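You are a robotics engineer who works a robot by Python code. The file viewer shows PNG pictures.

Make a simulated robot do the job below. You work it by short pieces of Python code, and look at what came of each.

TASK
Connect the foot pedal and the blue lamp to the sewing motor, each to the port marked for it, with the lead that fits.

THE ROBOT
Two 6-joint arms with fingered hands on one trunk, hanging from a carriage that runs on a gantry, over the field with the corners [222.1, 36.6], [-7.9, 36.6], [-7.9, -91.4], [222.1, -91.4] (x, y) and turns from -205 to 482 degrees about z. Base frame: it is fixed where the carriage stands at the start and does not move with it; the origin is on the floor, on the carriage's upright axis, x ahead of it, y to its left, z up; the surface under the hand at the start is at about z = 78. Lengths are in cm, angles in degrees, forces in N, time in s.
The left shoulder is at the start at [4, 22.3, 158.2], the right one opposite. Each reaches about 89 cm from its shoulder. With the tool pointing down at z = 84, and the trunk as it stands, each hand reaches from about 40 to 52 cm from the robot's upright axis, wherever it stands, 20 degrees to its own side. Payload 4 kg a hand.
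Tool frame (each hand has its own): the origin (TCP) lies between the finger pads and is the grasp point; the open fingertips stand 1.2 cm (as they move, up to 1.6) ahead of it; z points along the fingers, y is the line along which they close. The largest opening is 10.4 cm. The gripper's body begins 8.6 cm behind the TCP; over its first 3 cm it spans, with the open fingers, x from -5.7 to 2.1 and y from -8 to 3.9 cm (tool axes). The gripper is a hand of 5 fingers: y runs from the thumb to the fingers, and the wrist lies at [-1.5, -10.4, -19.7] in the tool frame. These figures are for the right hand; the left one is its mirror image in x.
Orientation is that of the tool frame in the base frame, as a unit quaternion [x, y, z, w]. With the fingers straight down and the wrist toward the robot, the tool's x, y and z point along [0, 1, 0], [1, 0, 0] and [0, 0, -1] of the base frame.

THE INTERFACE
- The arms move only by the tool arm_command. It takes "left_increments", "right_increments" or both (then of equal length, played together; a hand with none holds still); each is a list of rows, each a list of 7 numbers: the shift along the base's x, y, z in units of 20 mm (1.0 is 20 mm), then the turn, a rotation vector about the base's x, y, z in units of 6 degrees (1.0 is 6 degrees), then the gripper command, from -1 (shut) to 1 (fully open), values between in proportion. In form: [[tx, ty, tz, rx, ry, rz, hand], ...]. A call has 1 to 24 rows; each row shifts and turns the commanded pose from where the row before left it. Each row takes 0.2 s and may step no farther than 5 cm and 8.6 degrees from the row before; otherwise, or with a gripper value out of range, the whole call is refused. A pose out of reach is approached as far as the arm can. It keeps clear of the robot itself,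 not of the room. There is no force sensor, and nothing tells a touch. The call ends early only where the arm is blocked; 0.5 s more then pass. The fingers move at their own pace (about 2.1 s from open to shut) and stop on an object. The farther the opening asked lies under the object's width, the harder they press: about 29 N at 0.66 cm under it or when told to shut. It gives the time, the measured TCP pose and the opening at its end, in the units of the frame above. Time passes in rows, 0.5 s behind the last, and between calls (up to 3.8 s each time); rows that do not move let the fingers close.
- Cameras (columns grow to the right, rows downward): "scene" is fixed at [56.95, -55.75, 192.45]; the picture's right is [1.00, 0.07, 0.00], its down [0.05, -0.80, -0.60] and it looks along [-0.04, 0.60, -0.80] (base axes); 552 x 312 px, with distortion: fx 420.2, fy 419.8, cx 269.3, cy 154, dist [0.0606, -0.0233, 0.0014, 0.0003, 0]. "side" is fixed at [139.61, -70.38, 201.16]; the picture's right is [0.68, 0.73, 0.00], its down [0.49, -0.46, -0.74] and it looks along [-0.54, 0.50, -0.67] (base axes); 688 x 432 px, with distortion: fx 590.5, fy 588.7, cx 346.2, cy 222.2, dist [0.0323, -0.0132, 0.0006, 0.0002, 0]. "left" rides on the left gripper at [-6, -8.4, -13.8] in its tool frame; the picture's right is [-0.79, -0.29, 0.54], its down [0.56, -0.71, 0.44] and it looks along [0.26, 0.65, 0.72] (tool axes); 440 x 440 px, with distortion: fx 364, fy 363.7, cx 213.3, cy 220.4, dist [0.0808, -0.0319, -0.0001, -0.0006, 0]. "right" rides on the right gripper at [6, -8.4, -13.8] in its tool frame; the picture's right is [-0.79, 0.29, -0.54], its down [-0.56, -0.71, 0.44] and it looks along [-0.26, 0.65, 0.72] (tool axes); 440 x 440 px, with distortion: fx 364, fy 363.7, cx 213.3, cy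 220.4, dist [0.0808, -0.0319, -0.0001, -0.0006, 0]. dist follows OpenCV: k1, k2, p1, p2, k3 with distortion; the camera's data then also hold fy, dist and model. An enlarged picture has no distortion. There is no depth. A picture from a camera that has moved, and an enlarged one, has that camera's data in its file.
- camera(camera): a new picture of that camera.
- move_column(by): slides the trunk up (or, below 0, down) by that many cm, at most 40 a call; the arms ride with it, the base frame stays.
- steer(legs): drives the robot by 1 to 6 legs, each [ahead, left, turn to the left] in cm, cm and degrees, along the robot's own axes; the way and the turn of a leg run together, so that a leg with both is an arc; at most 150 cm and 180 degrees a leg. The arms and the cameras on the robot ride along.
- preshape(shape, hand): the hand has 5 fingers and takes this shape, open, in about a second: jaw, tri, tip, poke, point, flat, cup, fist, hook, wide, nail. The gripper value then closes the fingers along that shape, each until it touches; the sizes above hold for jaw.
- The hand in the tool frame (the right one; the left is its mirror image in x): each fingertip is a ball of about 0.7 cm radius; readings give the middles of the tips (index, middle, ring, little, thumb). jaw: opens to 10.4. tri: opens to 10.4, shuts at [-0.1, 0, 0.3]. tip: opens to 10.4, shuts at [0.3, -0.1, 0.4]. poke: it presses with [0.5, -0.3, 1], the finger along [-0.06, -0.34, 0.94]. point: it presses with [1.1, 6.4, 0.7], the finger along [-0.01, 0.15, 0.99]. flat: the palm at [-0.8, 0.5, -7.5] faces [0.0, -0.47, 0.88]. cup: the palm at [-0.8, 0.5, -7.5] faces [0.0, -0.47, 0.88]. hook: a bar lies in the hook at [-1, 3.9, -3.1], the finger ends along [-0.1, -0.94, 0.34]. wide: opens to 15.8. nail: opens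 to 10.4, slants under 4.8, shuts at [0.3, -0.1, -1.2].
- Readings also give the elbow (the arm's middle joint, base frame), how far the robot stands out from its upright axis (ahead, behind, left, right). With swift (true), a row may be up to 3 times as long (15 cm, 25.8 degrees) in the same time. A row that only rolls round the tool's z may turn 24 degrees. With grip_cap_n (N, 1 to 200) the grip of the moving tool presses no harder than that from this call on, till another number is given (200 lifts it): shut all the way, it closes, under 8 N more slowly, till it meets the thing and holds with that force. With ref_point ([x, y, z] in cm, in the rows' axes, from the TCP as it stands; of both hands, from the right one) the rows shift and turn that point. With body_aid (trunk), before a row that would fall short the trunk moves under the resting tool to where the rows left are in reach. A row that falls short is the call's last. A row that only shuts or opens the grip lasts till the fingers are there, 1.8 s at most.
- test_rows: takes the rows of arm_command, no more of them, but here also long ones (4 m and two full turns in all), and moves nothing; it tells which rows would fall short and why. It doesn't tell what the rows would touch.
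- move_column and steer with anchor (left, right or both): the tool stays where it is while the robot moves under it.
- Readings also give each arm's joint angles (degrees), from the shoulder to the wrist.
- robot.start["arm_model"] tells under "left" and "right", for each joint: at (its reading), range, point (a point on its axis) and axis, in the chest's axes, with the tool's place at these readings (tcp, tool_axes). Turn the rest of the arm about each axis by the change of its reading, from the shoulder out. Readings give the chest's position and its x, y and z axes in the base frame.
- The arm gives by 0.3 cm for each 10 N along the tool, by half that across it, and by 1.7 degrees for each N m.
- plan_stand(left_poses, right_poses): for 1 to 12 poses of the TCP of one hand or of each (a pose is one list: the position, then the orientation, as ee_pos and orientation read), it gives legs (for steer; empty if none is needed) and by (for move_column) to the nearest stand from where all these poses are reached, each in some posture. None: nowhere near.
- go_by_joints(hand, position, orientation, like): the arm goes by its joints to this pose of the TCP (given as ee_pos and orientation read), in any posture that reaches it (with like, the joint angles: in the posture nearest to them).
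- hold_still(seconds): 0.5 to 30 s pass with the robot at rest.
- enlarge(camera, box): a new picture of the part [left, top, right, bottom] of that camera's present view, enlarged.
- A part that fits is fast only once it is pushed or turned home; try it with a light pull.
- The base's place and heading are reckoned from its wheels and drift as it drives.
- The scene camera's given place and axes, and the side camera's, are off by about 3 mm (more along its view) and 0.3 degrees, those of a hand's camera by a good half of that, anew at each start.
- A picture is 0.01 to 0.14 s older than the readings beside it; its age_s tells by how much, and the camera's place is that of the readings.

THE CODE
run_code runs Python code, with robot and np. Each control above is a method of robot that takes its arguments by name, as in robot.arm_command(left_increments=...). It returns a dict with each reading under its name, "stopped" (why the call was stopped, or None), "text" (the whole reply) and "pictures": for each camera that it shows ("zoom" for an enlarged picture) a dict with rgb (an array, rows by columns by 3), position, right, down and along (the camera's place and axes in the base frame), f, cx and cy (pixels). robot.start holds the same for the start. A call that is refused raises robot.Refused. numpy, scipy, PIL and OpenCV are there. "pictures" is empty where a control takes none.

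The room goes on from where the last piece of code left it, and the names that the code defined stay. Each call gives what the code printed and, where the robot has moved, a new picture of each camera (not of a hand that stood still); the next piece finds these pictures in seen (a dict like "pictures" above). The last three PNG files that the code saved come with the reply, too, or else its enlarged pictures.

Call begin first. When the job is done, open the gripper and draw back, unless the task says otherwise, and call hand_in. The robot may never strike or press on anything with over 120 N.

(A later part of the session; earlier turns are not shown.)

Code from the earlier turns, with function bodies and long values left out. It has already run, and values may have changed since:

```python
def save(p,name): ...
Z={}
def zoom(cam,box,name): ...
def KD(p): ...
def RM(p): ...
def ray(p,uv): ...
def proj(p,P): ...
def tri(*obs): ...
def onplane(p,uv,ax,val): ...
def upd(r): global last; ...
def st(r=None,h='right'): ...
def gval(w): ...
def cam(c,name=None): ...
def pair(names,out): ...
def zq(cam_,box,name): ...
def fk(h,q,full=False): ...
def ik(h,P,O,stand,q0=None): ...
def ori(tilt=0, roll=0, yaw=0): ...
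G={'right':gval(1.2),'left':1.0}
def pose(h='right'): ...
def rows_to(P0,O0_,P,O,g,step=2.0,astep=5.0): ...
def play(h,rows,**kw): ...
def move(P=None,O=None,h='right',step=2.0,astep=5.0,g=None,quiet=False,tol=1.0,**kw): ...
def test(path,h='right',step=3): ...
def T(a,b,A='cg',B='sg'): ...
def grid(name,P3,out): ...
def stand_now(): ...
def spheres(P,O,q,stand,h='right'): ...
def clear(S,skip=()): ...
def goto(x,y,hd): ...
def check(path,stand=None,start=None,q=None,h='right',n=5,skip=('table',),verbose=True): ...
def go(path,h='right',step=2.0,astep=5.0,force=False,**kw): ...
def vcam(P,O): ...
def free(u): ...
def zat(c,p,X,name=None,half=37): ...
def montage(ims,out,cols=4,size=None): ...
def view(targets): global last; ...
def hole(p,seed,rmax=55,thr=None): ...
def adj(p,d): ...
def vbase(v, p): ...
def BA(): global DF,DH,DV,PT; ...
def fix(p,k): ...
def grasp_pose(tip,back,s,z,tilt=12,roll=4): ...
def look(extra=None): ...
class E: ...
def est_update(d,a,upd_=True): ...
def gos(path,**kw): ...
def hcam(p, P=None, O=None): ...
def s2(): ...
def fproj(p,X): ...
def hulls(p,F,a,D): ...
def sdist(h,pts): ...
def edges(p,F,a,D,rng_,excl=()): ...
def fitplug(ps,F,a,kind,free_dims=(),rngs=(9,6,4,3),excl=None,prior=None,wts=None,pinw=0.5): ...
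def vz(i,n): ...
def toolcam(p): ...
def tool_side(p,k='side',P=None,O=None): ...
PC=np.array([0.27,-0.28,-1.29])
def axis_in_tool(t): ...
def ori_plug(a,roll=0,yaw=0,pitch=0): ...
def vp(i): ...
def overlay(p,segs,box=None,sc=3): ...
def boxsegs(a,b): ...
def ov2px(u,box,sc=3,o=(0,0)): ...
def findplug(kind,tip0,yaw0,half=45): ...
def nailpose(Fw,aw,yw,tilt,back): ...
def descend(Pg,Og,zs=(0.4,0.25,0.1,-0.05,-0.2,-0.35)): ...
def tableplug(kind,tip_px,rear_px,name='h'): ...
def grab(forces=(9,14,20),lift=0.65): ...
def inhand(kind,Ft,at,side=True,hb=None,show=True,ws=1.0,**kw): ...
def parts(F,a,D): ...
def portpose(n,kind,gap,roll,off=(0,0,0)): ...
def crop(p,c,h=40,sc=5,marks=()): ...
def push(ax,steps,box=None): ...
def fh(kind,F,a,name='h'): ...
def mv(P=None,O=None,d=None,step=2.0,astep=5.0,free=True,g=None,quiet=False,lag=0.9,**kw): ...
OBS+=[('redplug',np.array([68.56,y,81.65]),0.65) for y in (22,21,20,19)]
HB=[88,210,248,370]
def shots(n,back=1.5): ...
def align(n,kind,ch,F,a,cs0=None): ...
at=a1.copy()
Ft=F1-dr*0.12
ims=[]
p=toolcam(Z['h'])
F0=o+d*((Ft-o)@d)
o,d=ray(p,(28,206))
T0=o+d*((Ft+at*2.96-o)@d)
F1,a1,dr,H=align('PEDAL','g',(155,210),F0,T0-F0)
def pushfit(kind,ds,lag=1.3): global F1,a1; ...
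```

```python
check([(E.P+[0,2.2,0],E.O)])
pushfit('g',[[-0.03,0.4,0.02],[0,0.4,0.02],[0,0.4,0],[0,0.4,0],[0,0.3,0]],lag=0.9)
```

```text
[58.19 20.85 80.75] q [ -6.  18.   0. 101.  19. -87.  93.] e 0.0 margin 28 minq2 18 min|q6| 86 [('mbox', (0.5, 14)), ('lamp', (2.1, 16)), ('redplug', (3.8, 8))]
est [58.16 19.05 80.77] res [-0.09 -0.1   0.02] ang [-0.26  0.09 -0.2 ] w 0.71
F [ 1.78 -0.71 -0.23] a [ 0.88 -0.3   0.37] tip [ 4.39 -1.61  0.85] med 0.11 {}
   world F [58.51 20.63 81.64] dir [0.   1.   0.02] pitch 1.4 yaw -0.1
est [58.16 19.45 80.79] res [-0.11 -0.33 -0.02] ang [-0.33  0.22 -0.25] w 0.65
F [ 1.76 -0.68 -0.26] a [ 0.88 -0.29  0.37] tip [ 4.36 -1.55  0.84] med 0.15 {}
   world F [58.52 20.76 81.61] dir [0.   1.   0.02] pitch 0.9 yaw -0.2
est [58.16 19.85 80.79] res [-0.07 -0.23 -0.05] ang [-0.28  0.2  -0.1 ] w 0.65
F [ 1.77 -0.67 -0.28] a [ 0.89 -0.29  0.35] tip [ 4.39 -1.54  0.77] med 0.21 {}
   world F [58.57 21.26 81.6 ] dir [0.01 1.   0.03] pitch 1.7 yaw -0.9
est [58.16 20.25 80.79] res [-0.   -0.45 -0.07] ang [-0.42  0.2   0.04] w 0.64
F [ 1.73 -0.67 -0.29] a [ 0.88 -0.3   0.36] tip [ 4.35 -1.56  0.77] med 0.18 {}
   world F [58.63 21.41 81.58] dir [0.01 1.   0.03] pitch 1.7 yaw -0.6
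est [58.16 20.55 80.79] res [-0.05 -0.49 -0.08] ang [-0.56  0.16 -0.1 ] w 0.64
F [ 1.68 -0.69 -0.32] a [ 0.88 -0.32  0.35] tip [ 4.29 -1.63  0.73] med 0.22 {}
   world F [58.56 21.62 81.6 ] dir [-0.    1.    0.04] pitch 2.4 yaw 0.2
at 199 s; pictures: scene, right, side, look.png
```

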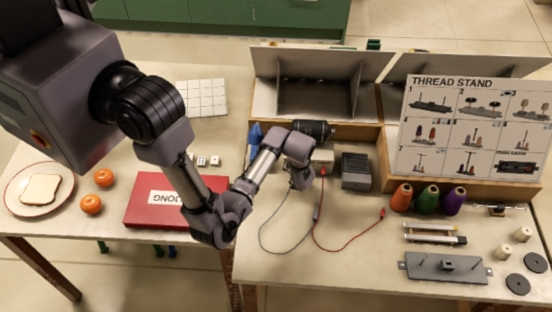

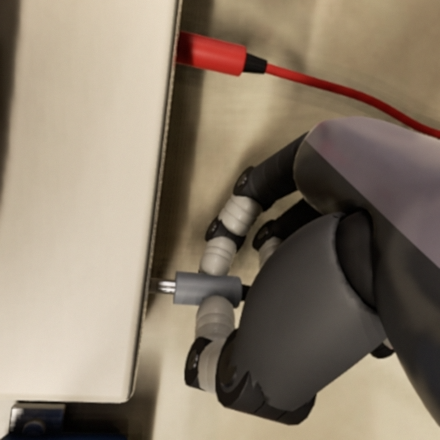

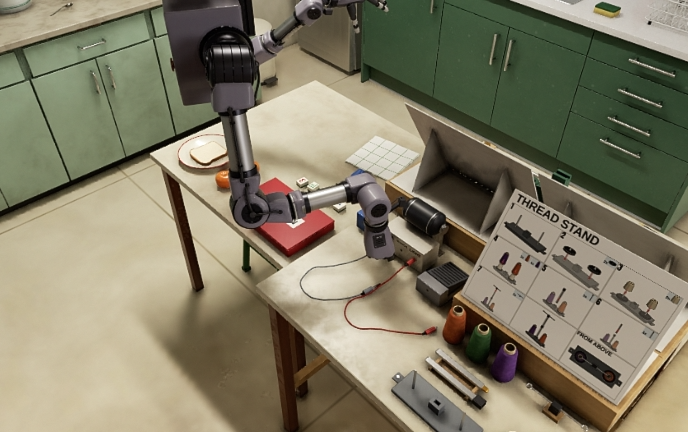

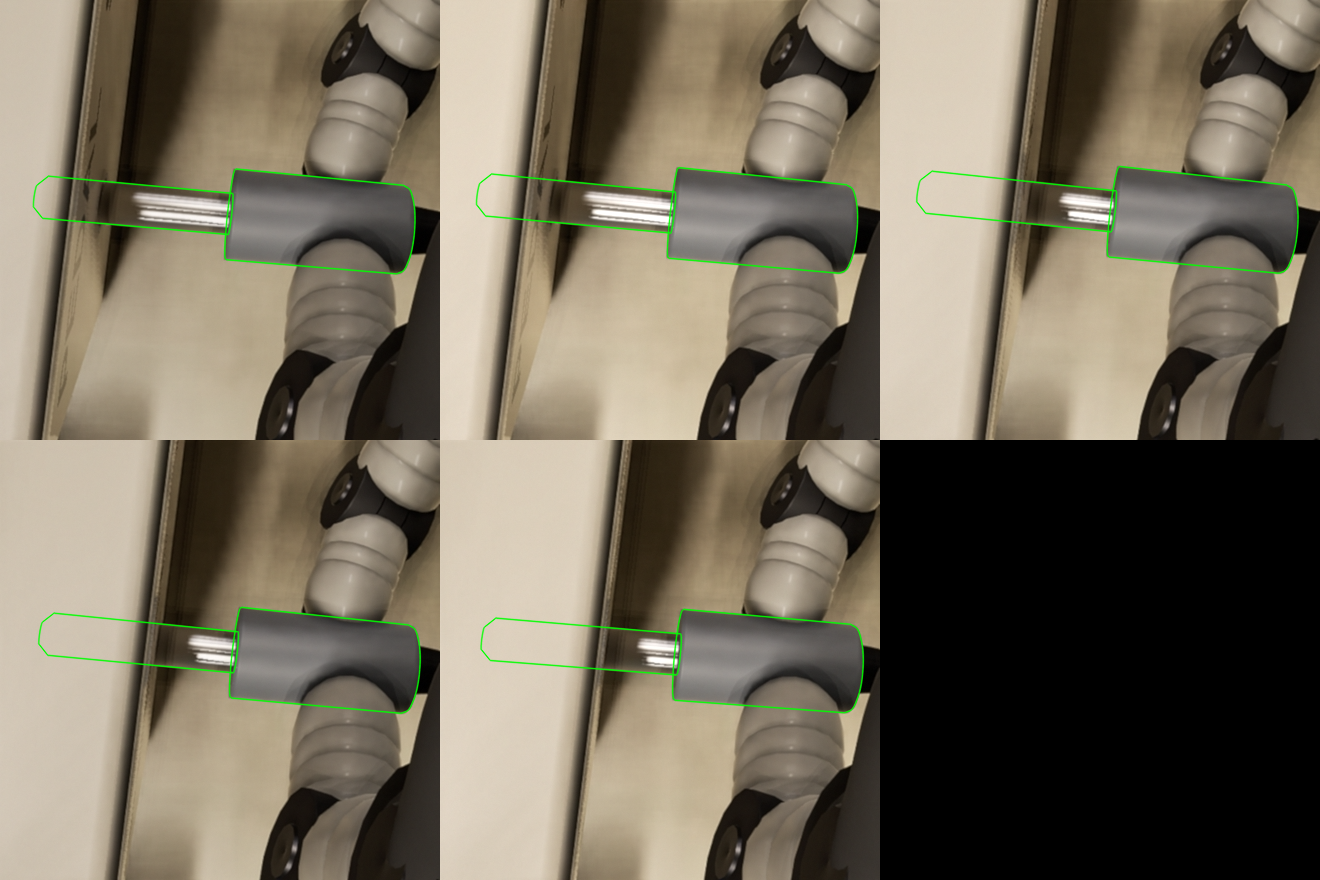

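```python
pushfit('g',[[0,0.3,0.1],[0,0.3,0.02],[0,0.3,0],[0,0.3,0]],lag=1.2)
```

```text
est [58.16 20.85 80.89] res [-0.07 -0.65 -0.16] ang [-0.67  0.34 -0.02] w 0.62
F [ 1.62 -0.65 -0.35] a [ 0.88 -0.31  0.36] tip [ 4.23 -1.56  0.71] med 0.2 {}
   world F [58.56 21.68 81.59] dir [0.   1.   0.04] pitch 2.0 yaw -0.2
est [58.16 21.15 80.91] res [ 0.07 -0.53 -0.1 ] ang [-0.61  0.25 -0.06] w 0.62
F [ 1.52 -0.6  -0.35] a [ 0.89 -0.31  0.34] tip [ 4.15 -1.52  0.67] med 0.23 {}
   world F [58.69 22.   81.64] dir [0.01 1.   0.05] pitch 2.7 yaw -0.5
est [58.16 21.45 80.91] res [-0.13 -0.57 -0.16] ang [-0.58  0.4  -0.04] w 0.62
F [ 1.48 -0.53 -0.23] a [ 0.88 -0.29  0.39] tip [ 4.08 -1.38  0.91] med 0.32 {}
   world F [58.46 22.25 81.44] dir [-0.  1. -0.] pitch -0.0 yaw 0.0
est [58.16 21.75 80.91] res [-0.05 -0.64 -0.13] ang [-0.49  0.32 -0.02] w 0.6
F [ 1.48 -0.48 -0.15] a [ 0.88 -0.28  0.39] tip [ 4.07 -1.32  1.01] med 0.28 {}
   world F [58.53 22.49 81.38] dir [-0.    1.   -0.01] pitch -0.5 yaw 0.0
at 202 s; pictures: scene, right, side, look.png
```

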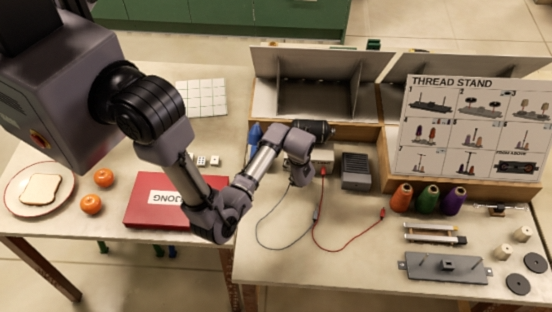

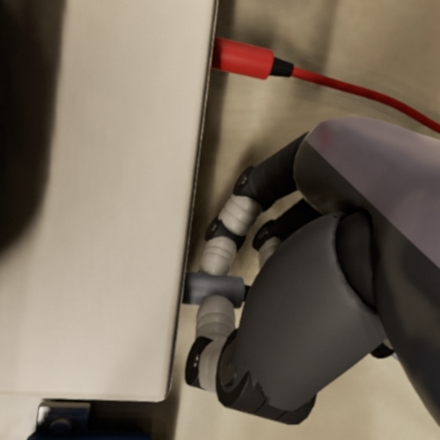

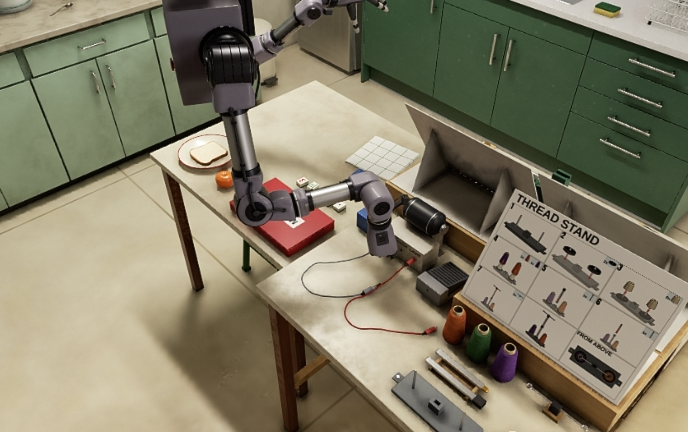

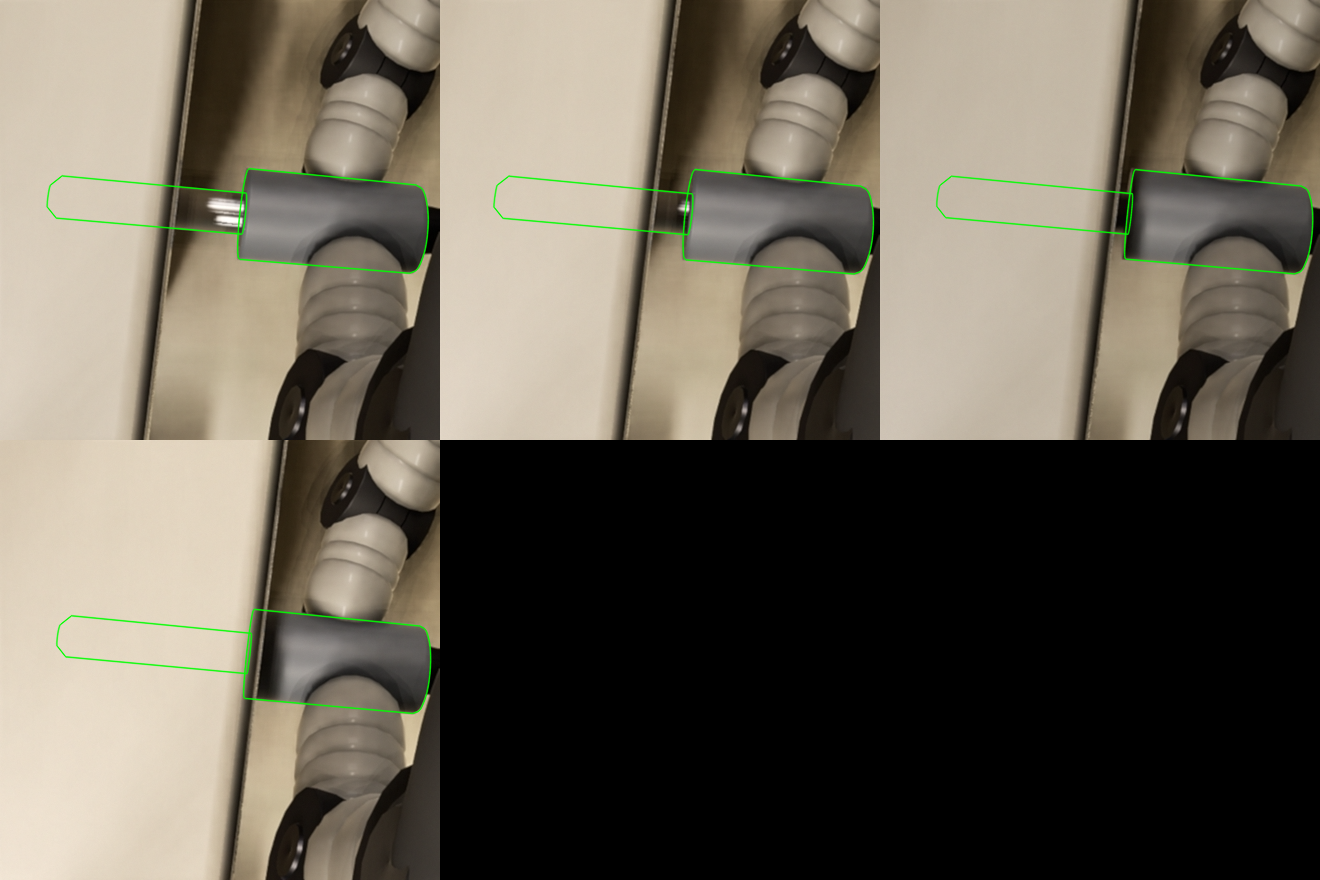

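```python
pushfit('g',[[0,0.15,0],[0,0.15,0],[0,-0.5,-0.08],[0,-0.35,-0.05],[0,-0.3,0],[0,0.3,0]],lag=1.3)
```

```text
est [58.16 21.9  80.91] res [-0.05 -0.78 -0.13] ang [-0.61  0.18 -0.24] w 0.6
F [ 1.42 -0.41 -0.05] a [ 0.86 -0.26  0.44] tip [ 3.97 -1.17  1.25] med 0.41 {}
   world F [58.51 22.47 81.25] dir [-0.01  1.   -0.06] pitch -3.5 yaw 0.6
est [58.16 22.05 80.91] res [-0.05 -0.91 -0.14] ang [-0.61  0.18 -0.24] w 0.6
F [ 1.38 -0.37  0.01] a [ 0.86 -0.26  0.44] tip [ 3.92 -1.14  1.31] med 0.47 {}
   world F [58.48 22.46 81.16] dir [-0.01  1.   -0.06] pitch -3.6 yaw 0.8
est [58.16 21.55 80.83] res [-0.04 -0.44 -0.1 ] ang [-0.34  0.29 -0.07] w 0.6
F [ 1.42 -0.43 -0.06] a [ 0.86 -0.26  0.44] tip [ 3.97 -1.2   1.23] med 0.55 {}
   world F [58.5  22.46 81.23] dir [-0.01  1.   -0.06] pitch -3.2 yaw 0.7
est [58.16 21.2  80.78] res [-0.1  -0.26 -0.07] ang [-0.14  0.23  0.03] w 0.59
F [ 1.52 -0.46 -0.09] a [ 0.88 -0.28  0.4 ] tip [ 4.12 -1.28  1.09] med 0.35 {}
   world F [58.48 22.38 81.26] dir [ 0.    1.   -0.02] pitch -0.9 yaw -0.1
est [58.16 20.9  80.78] res [-0.09 -0.01 -0.05] ang [-0.14  0.23  0.03] w 0.56
F [ 1.63 -0.55 -0.15] a [ 0.88 -0.28  0.38] tip [ 4.24 -1.39  0.96] med 0.29 {}
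   world F [58.51 22.42 81.4 ] dir [0.01 1.   0.01] pitch 0.3 yaw -0.6
est [58.16 21.2  80.78] res [-0.09 -0.31 -0.04] ang [-0.27  0.16 -0.01] w 0.57
F [ 1.65 -0.56 -0.15] a [ 0.88 -0.28  0.38] tip [ 4.26 -1.4   0.96] med 0.25 {}
   world F [58.51 22.44 81.42] dir [0.01 1.   0.01] pitch 0.3 yaw -0.7
at 205 s; pictures: scene, side, look.png
```

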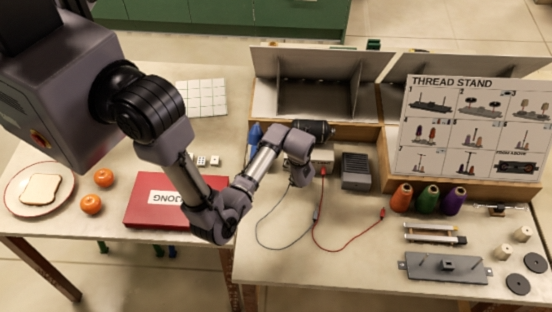

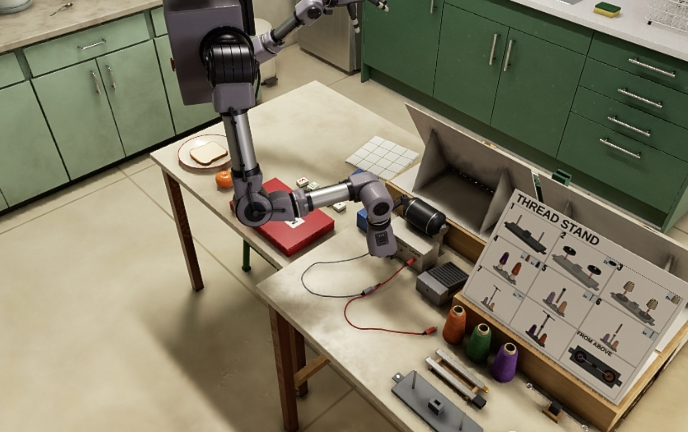

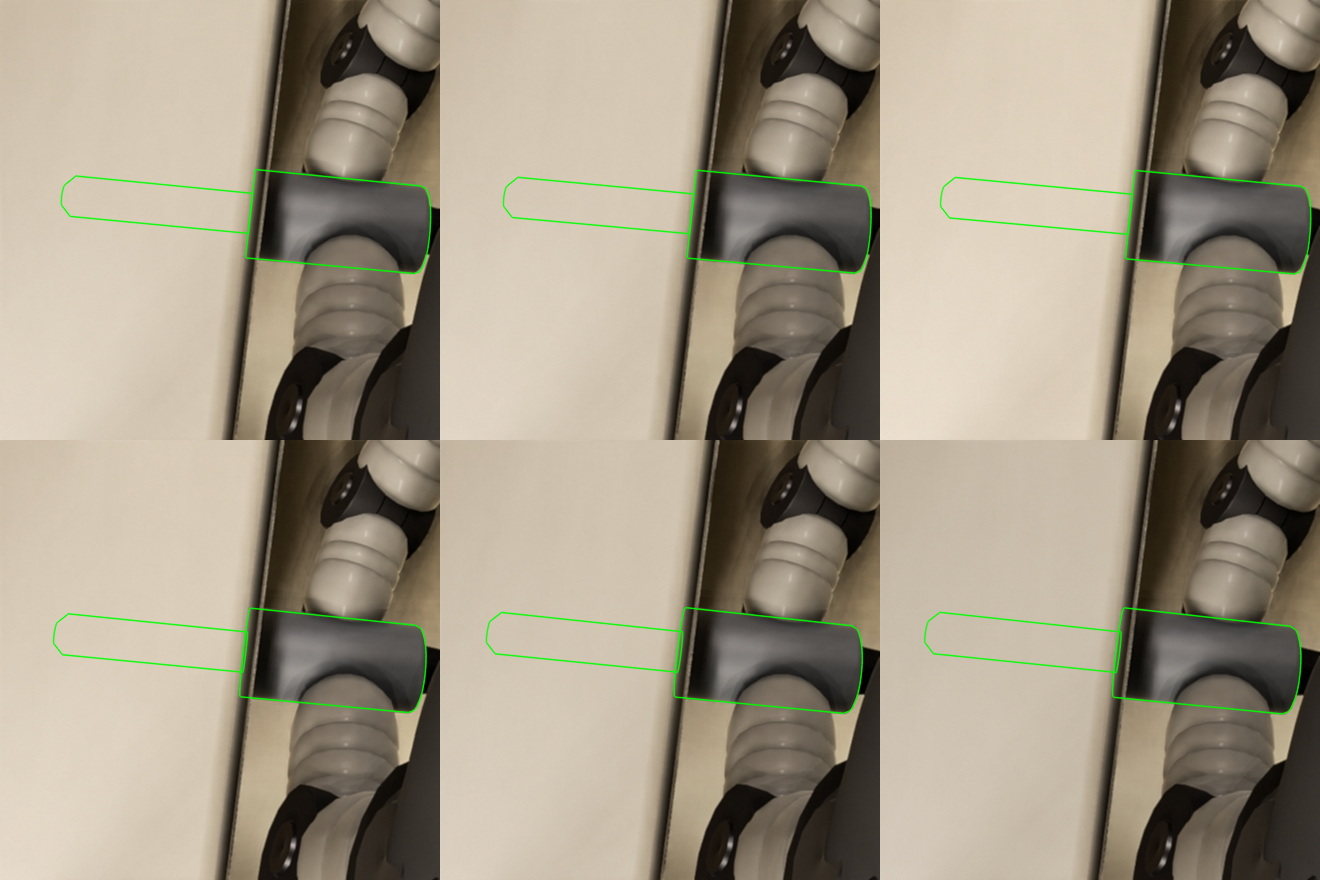

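```python
ims=[]
for d in [[0,-0.55,0],[0,0.5,0]]:
    mv(d=d,free=False,step=0.2,lag=1.3);ims.append(zq('right',HB,'h'))
mv(d=[0,-0.2,0],free=False)
mv(g=gval(2.2),free=False);mv(free=False);ims.append(zq('right',HB,'h'));s2()
path=[(E.P+[1.3,-0.8,1.8],E.O),(E.P+[2,-7,4],E.O),(np.array([64,7,86.]),ori_plug(axis_in_tool(26),-10,-5))]
check(path);gos(path,step=1,astep=4)
montage(ims,'look2',3)
zq('side',[365,225,445,280],'a');zq('scene',[262,160,412,270],'b');pair(['a','b'],'look')
```

```text
est [58.16 20.65 80.78] res [-0.15  0.27 -0.01] ang [0.13 0.05 0.18] w 0.54
est [58.16 21.15 80.78] res [-0.12 -0.2  -0.05] ang [-0.07  0.11  0.09] w 0.56
est [58.16 20.95 80.78] res [-0.14 -0.01 -0.05] ang [0.06 0.18 0.13] w 0.56
est [58.16 20.95 80.78] res [-0.11 -0.   -0.05] ang [ 0.07  0.11 -0.06] w 2.33
est [58.16 20.95 80.78] res [-0.11 -0.   -0.04] ang [-0.13  0.2   0.12] w 2.28
   w 2.28 [0.68, 1.78, -1.24] [0.02, -1.83, -1.25]
[59.46 20.15 82.58] q [ -6.  21.   0. 103.  23. -88.  94.] e 0.0 margin 27 minq2 18 min|q6| 87 [('mbox', (0.6, 14)), ('lamp', (2.5, 16)), ('redplug', (2.7, 8))]
[60.16 13.95 84.78] q [-18.  35.   0. 113.  34. -83. 103.] e 0.0 margin 27 minq2 23 min|q6| 83 [('redplug', (3.0, 8)), ('mbox', (3.0, 14)), ('lamp', (5.0, 16))]
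[64.  7. 86.] q [-37.  37.   0. 119.   1. -66. 122.] e 0.0 margin 25 minq2 37 min|q6| 66 [('redplug', (7.8, 15)), ('pedal', (9.3, 8)), ('lamp', (9.4, 16))]
every row is in reach
est [59.46 20.15 82.57] res [-0.01 -0.   -0.02] ang [-0.13  0.2   0.12] w 2.28
est [60.17 13.96 84.75] res [ 0.02  0.01 -0.05] ang [-0.03  0.26  0.11] w 2.28
est [64.16  6.99 86.07] res [ 0.2  -0.01  0.09] ang [ 0.34 -0.08 -0.01] w 2.28
at 214 s; pictures: scene, right, side, look2.png, look.png
```

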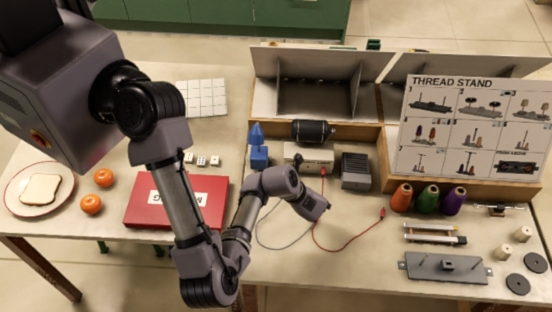

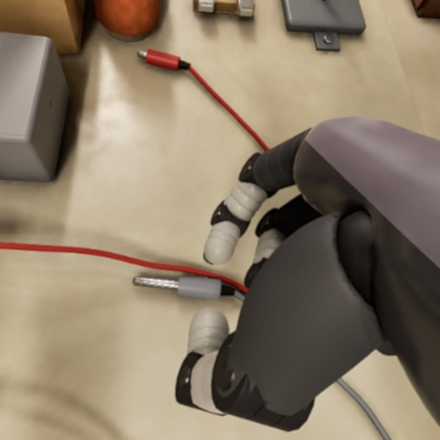

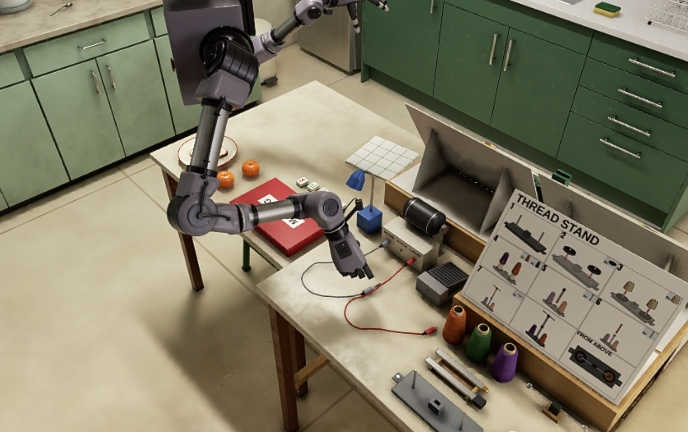

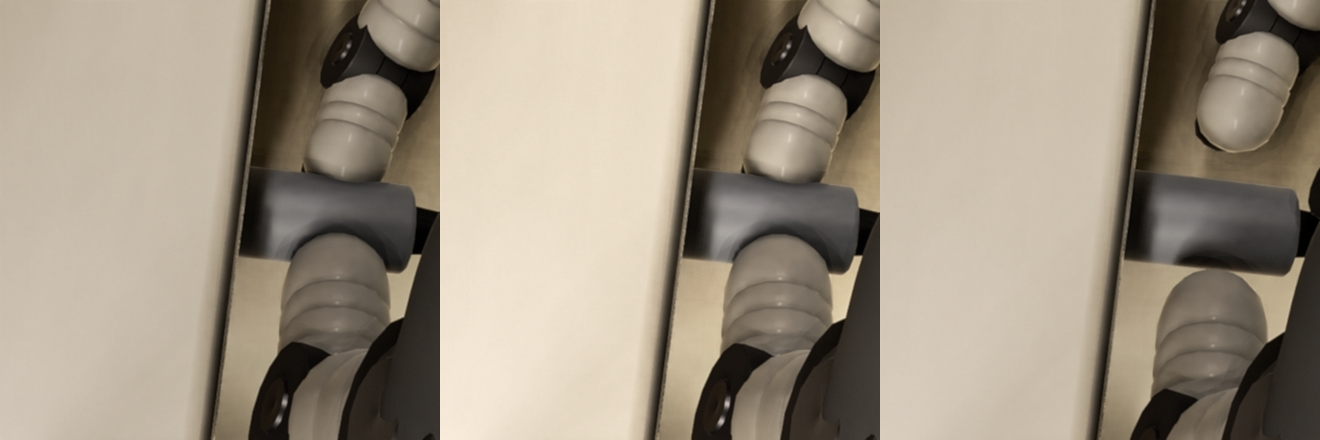

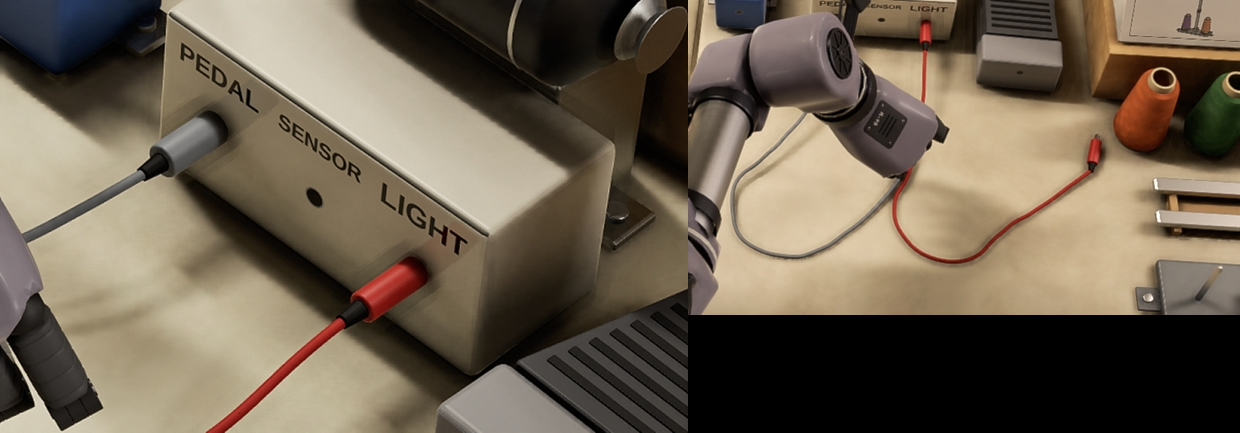

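```python
OBS+=[('greyplug',np.array([58.57,y,81.67]),0.75) for y in (22,21,20,19)]
path=[(np.array([62,3,87.]),ori_plug(axis_in_tool(26),-10,-5))];check(path);gos(path)
zq('right',[20,150,240,370],'h');zq('side',[335,265,405,325],'s');pair(['h','s'],'look')
```

```text
[62.  3. 87.] q [-51.  46.   0. 124.  -2. -61. 135.] e 0.0 margin 15 minq2 39 min|q6| 61 [('lamp', (12.4, 0)), ('greyplug', (13.3, 14)), ('pedal', (13.4, 15))]
every row is in reach
est [61.98  3.04 86.97] res [-0.04  0.07 -0.05] ang [ 0.34 -0.08 -0.01] w 2.28
at 215 s; pictures: scene, right, side, look.png
```

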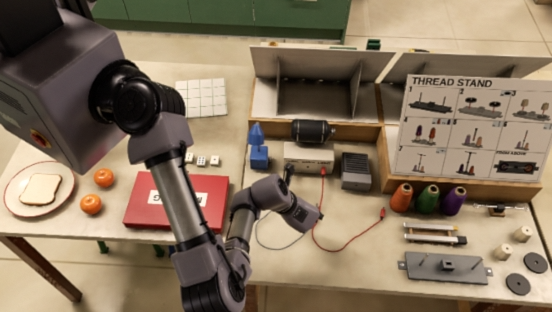

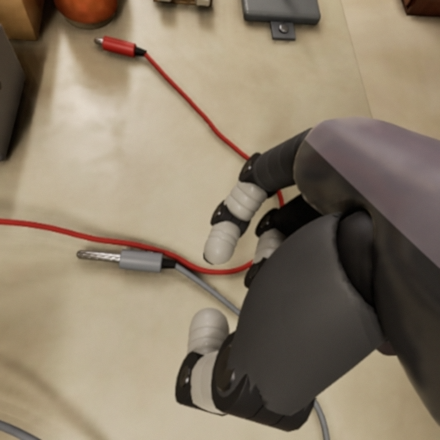

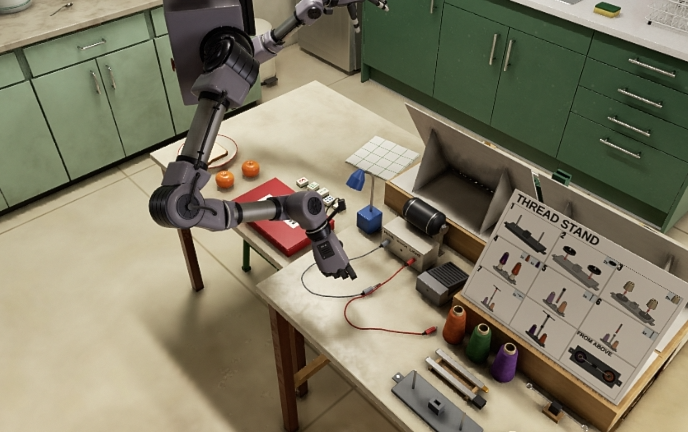

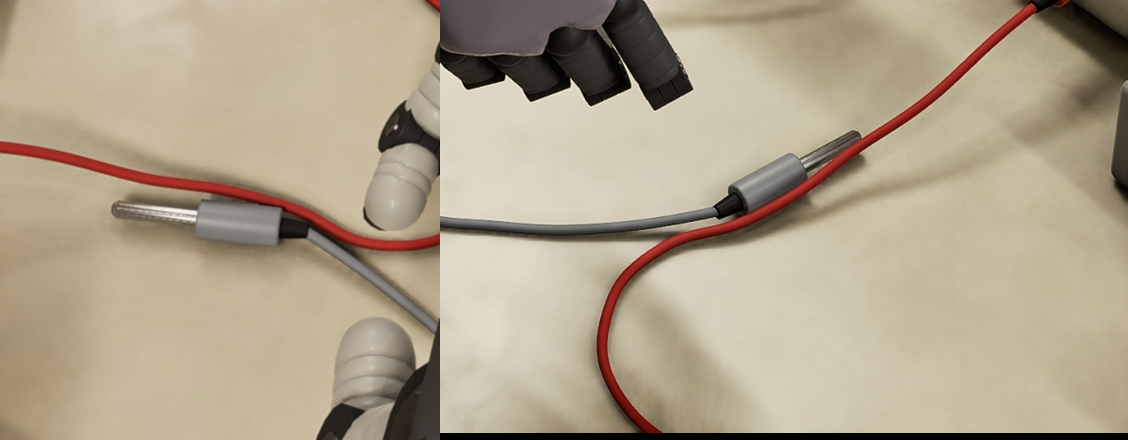

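```python
Fw,aw,yw,ims=tableplug('g',(112,210),(279,227))
ph=hcam(Z['h']);ps=fix(Z['s'],'side')
print('grey');[print(onplane(ph,u,2,78.4)) for u in [(308,232),(340,252),(380,285),(435,328)]]
print('red');[print(onplane(ph,u,2,78.4)) for u in [(240,193),(290,207),(320,223),(350,239),(390,245),(435,241)]]
print('red side');[print(onplane(ps,u,2,78.3)) for u in [(290,227),(240,240),(200,262),(170,305),(162,350),(180,400)]]
print('grey side');[print(onplane(ps,u,2,78.3)) for u in [(275,212),(200,225),(120,229),(20,223)]]
print(tri((ph,(240,193)),(ps,(340,205))))
```

```text
F [66.57  8.07 78.77] a [0.12 0.99 0.  ] tip [66.92 11.01 78.77] med 0.0 {}
yaw -6.749670851865627
grey
[66.09  4.23 78.4 ]
[65.33  3.12 78.4 ]
[64.12  1.76 78.4 ]
[62.57 -0.06 78.4 ]
red
[67.61  6.64 78.4 ]
[67.04  4.86 78.4 ]
[66.42  3.8  78.4 ]
[65.8   2.75 78.4 ]
[65.54  1.32 78.4 ]
[65.65 -0.33 78.4 ]
red side
[66.39  4.45 78.3 ]
[65.56  2.64 78.3 ]
[65.31  0.81 78.3 ]
[66.04 -1.41 78.3 ]
[67.38 -3.07 78.3 ]
[69.51 -4.16 78.3 ]
grey side
[65.47  4.55 78.3 ]
[64.    2.04 78.3 ]
[62.09 -0.29 78.3 ]
[59.3  -2.84 78.3 ]
(array([67.31,  6.43, 78.87]), array([0.21, 0.21]))
at 215 s; pictures: none, as the robot has not moved
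```

```python
Pg,Og=nailpose(Fw,aw,yw,26,1.95);print(Pg)
def cpose(x,y,dz,O=None):
    O=Og if O is None else O
    return np.array([x,y,78.07+0.72+dz])-O@PC,O
G['right']=gval(2.7)
path=[cpose(61.3,-0.5,3),cpose(61.3,-0.5,0.2)]
slide=[cpose(63.2,1.3,0.18),cpose(65.4,3.8,0.18),(Pg+[0,0,0.18],Og)]
check(path+slide);gos(path,step=1)
zq('right',[60,170,290,400],'h');zq('side',[335,265,405,325],'s');pair(['h','s'],'look')
```

```text
[66.6   6.36 77.49]
[61.56 -0.28 80.49] q [-46.  26.   0. 108. -26. -50. 132.] e 0.0 margin 17 minq2 26 min|q6| 50 [('mahj', (10.2, 16)), ('lamp', (13.1, 0)), ('greyplug', (16.1, 14))]
[61.56 -0.28 77.69] q [-43.  23.   0. 102. -28. -46. 132.] e 0.0 margin 20 minq2 23 min|q6| 46 [('mahj', (7.6, 16)), ('lamp', (13.5, 0)), ('greyplug', (17.1, 14))]
[63.46  1.52 77.67] q [-39.  24.   0. 100. -25. -47. 129.] e 0.0 margin 24 minq2 23 min|q6| 46 [('mahj', (7.8, 16)), ('lamp', (13.0, 0)), ('greyplug', (15.3, 14))]
[65.66  4.02 77.67] q [-34.  24.   0.  98. -22. -49. 125.] e 0.0 margin 28 minq2 24 min|q6| 48 [('mahj', (8.8, 16)), ('lamp', (12.2, 0)), ('greyplug', (13.1, 14))]
[66.6   6.36 77.67] q [-29.  22.   0.  96. -21. -51. 121.] e 0.0 margin 33 minq2 22 min|q6| 49 [('mahj', (10.0, 16)), ('greyplug', (11.1, 14)), ('lamp', (11.2, 0))]
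every row is in reach
est [61.46 -0.24 80.54] res [-0.16  0.06  0.08] ang [-0.57 -0.13  0.  ] w 2.59
est [61.51 -0.24 77.68] res [-0.11  0.08 -0.01] ang [-0.03 -0.07  0.  ] w 2.59
at 218 s; pictures: scene, right, side, look.png
```

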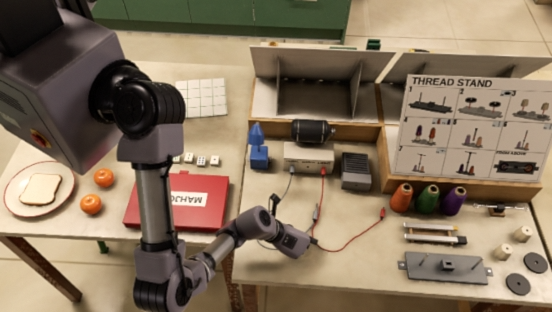

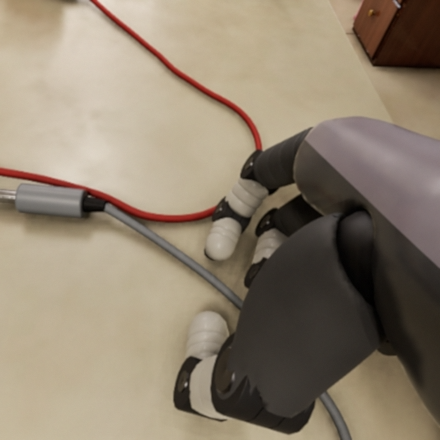

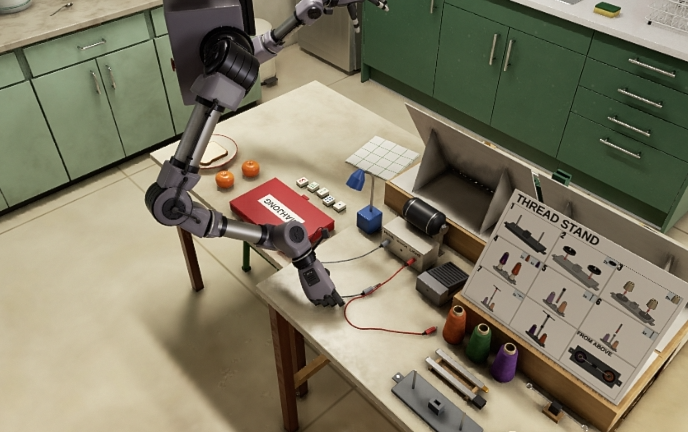

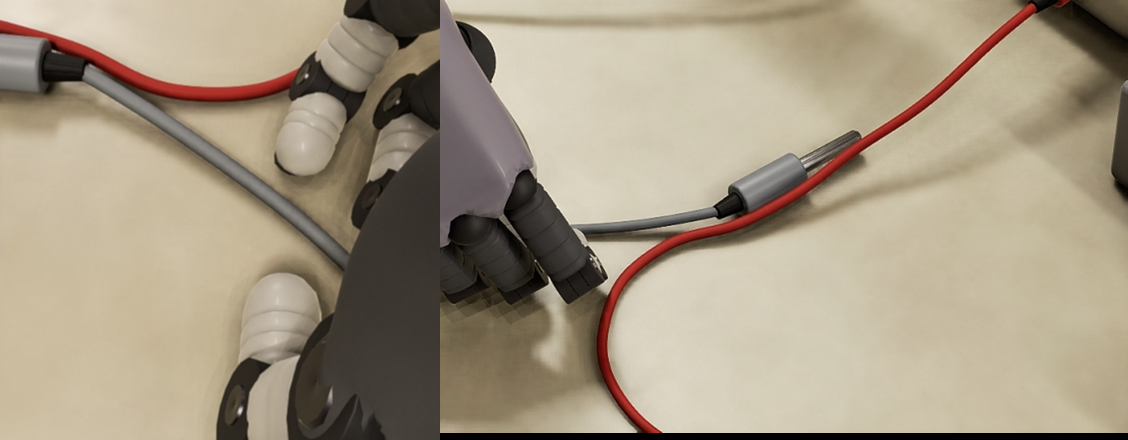

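```python
ims=[]
for P,O in slide[:2]:
    mv(P,O,step=0.5,free=False);ims.append(zq('right',[60,150,300,390],'h'))
montage(ims,'look',3)
```

```text
est [63.46  1.52 77.67] res [-0.13 -0.11 -0.04] ang [-0.03 -0.07  0.  ] w 2.59
est [65.66  4.02 77.67] res [-0.04 -0.14 -0.05] ang [-0.03 -0.07  0.  ] w 2.6
at 222 s; pictures: scene, right, side, look.png
```

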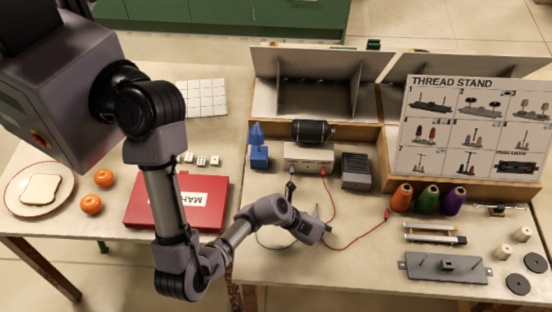

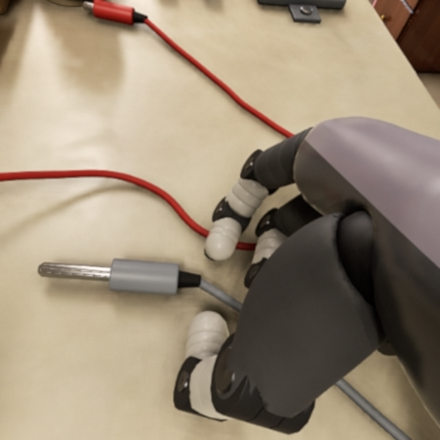

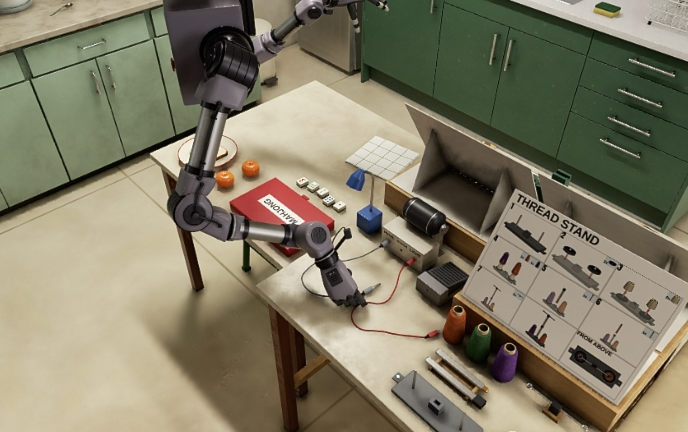

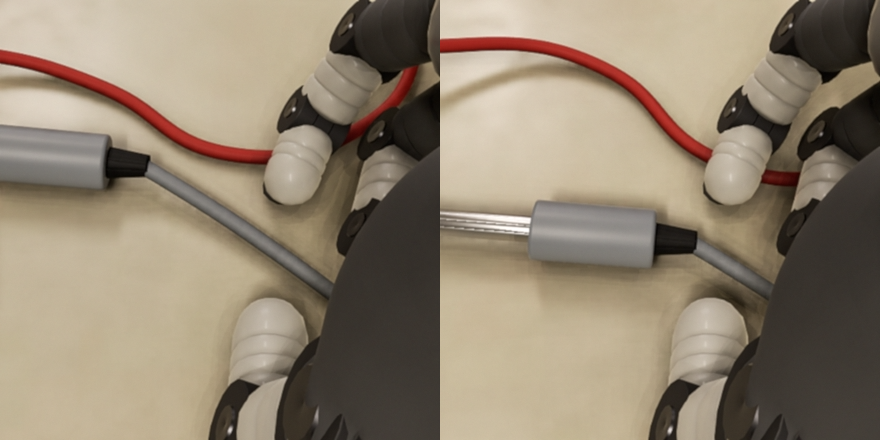

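```python
zq('right',[25,190,225,390],'h');p=toolcam(Z['h']);pp=toolcam(seen['right'])
def full2zoom(u,name='h'):
    o,d=ray(toolcam(seen['right']),u);return fproj(toolcam(Z[name]),(o+d*15)[None])[0]
Fw,aw,yw,ims=tableplug('g',full2zoom((39,269)),full2zoom((177,278)))
Pg,Og=nailpose(Fw,aw,yw,26,1.95);print(Pg)
mv(Pg+[0,0,0.3],Og,step=0.5,astep=2)
descend(Pg,Og,(0.1,-0.07))
montage([ims[0],zq('right',[60,150,300,390],'h')],'look',2)
```

```text
F [66.46  8.18 78.74] a [0.14 0.99 0.  ] tip [66.88 11.11 78.75] med 0.1 {}
yaw -8.06831657432014
[66.45  6.46 77.49]
est [66.47  6.46 77.76] res [ 0.03 -0.   -0.07] ang [-0.02  0.35 -0.11] w 2.76
est [66.45  6.46 77.59] res [-0.07 -0.01  0.11] ang [-0.09 -0.22 -0.15] w 2.75
   w 2.75 [0.91, 1.87, -1.16] [-0.03, -2.15, -1.33]
est [66.45  6.46 77.42] res [ 0.05 -0.02  0.07] ang [ 0.08 -0.24 -0.24] w 2.76
   w 2.76 [0.91, 1.87, -1.16] [-0.03, -2.15, -1.33]
at 225 s; pictures: scene, right, side, look.png
```

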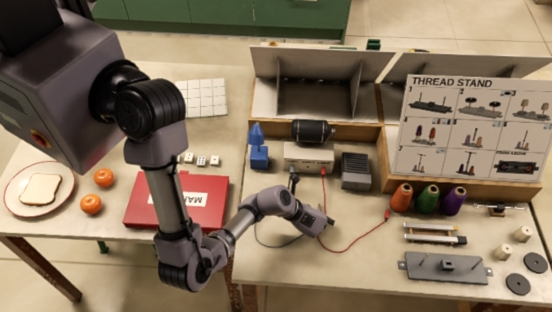

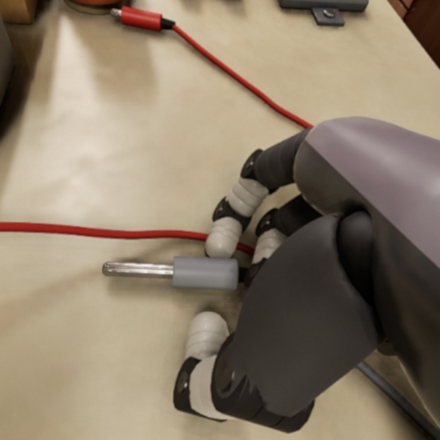

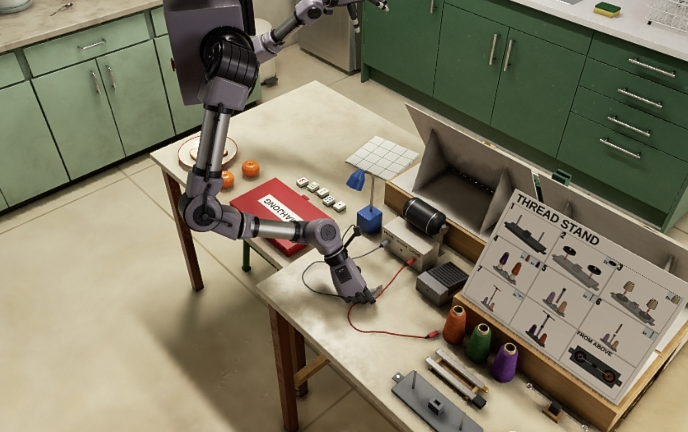

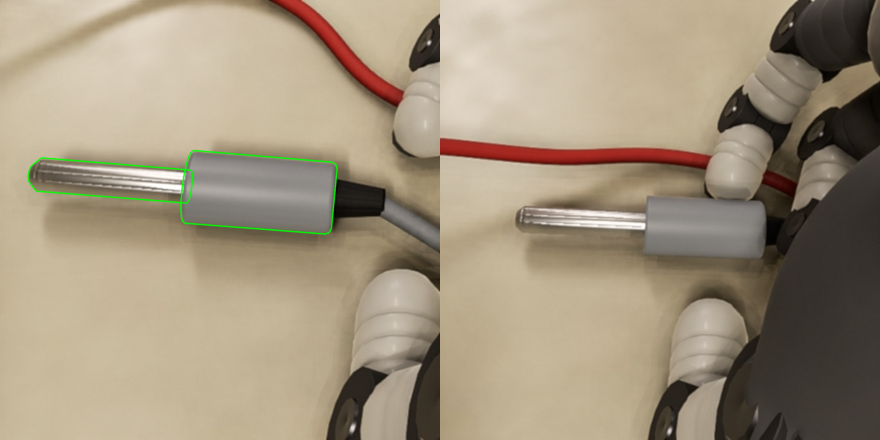

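```python
mv(d=[0,0,0.2],free=False);mv(d=[0.65,-0.15,0],free=False,step=0.4);mv(d=[0,0,-0.2],free=False)
HB=[88,210,248,370]
grab((9,13,18))
```

```text
est [66.45  6.46 77.62] res [-0.03  0.14  0.05] ang [ 0.03 -0.18 -0.07] w 2.7
est [67.1   6.31 77.62] res [-0.16 -0.14 -0.01] ang [ 0.03 -0.18 -0.07] w 2.72
est [67.1   6.31 77.42] res [-0.05 -0.13  0.13] ang [ 0.01 -0.17 -0.13] w 2.71
est [67.1   6.31 77.42] res [-0.   -0.18  0.12] ang [ 0.14 -0.11 -0.15] w 1.0
   w 1.0 [0.69, 1.01, -1.22] [0.1, -1.43, -1.31]
est [67.1   6.31 77.42] res [-0.01 -0.18  0.12] ang [ 0.14 -0.11 -0.15] w 0.99
   w 0.99 [0.69, 1.01, -1.22] [0.1, -1.43, -1.31]
est [67.1   6.31 78.07] res [ 0.09 -0.08  0.07] ang [-0.05 -0.07 -0.11] w 0.98
   w 0.98 [0.69, 1.01, -1.22] [0.1, -1.43, -1.31]
est [67.1   6.31 78.07] res [ 0.07 -0.06  0.06] ang [ 0.14 -0.11 -0.15] w 0.82
est [67.1   6.31 78.07] res [ 0.07 -0.06  0.06] ang [ 0.14 -0.11 -0.15] w 0.82
   w 0.82 [0.7, 0.87, -1.2] [-0.17, -1.44, -1.28]
est [67.1   6.31 78.07] res [ 0.07 -0.06  0.05] ang [ 0.14 -0.11 -0.15] w 0.81
est [67.1   6.31 78.07] res [ 0.07 -0.06  0.05] ang [ 0.14 -0.11 -0.15] w 0.71
   w 0.71 [0.7, 0.78, -1.25] [-0.17, -1.44, -1.28]
est [67.1   6.31 78.07] res [ 0.07 -0.06  0.05] ang [ 0.14 -0.11 -0.15] w 0.64
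est [67.1   6.31 78.07] res [ 0.07 -0.06  0.05] ang [ 0.14 -0.11 -0.15] w 0.61
   w 0.61 [0.7, 0.78, -1.25] [-0.13, -1.45, -1.22]
at 233 s; pictures: scene, right, side, look.png
```

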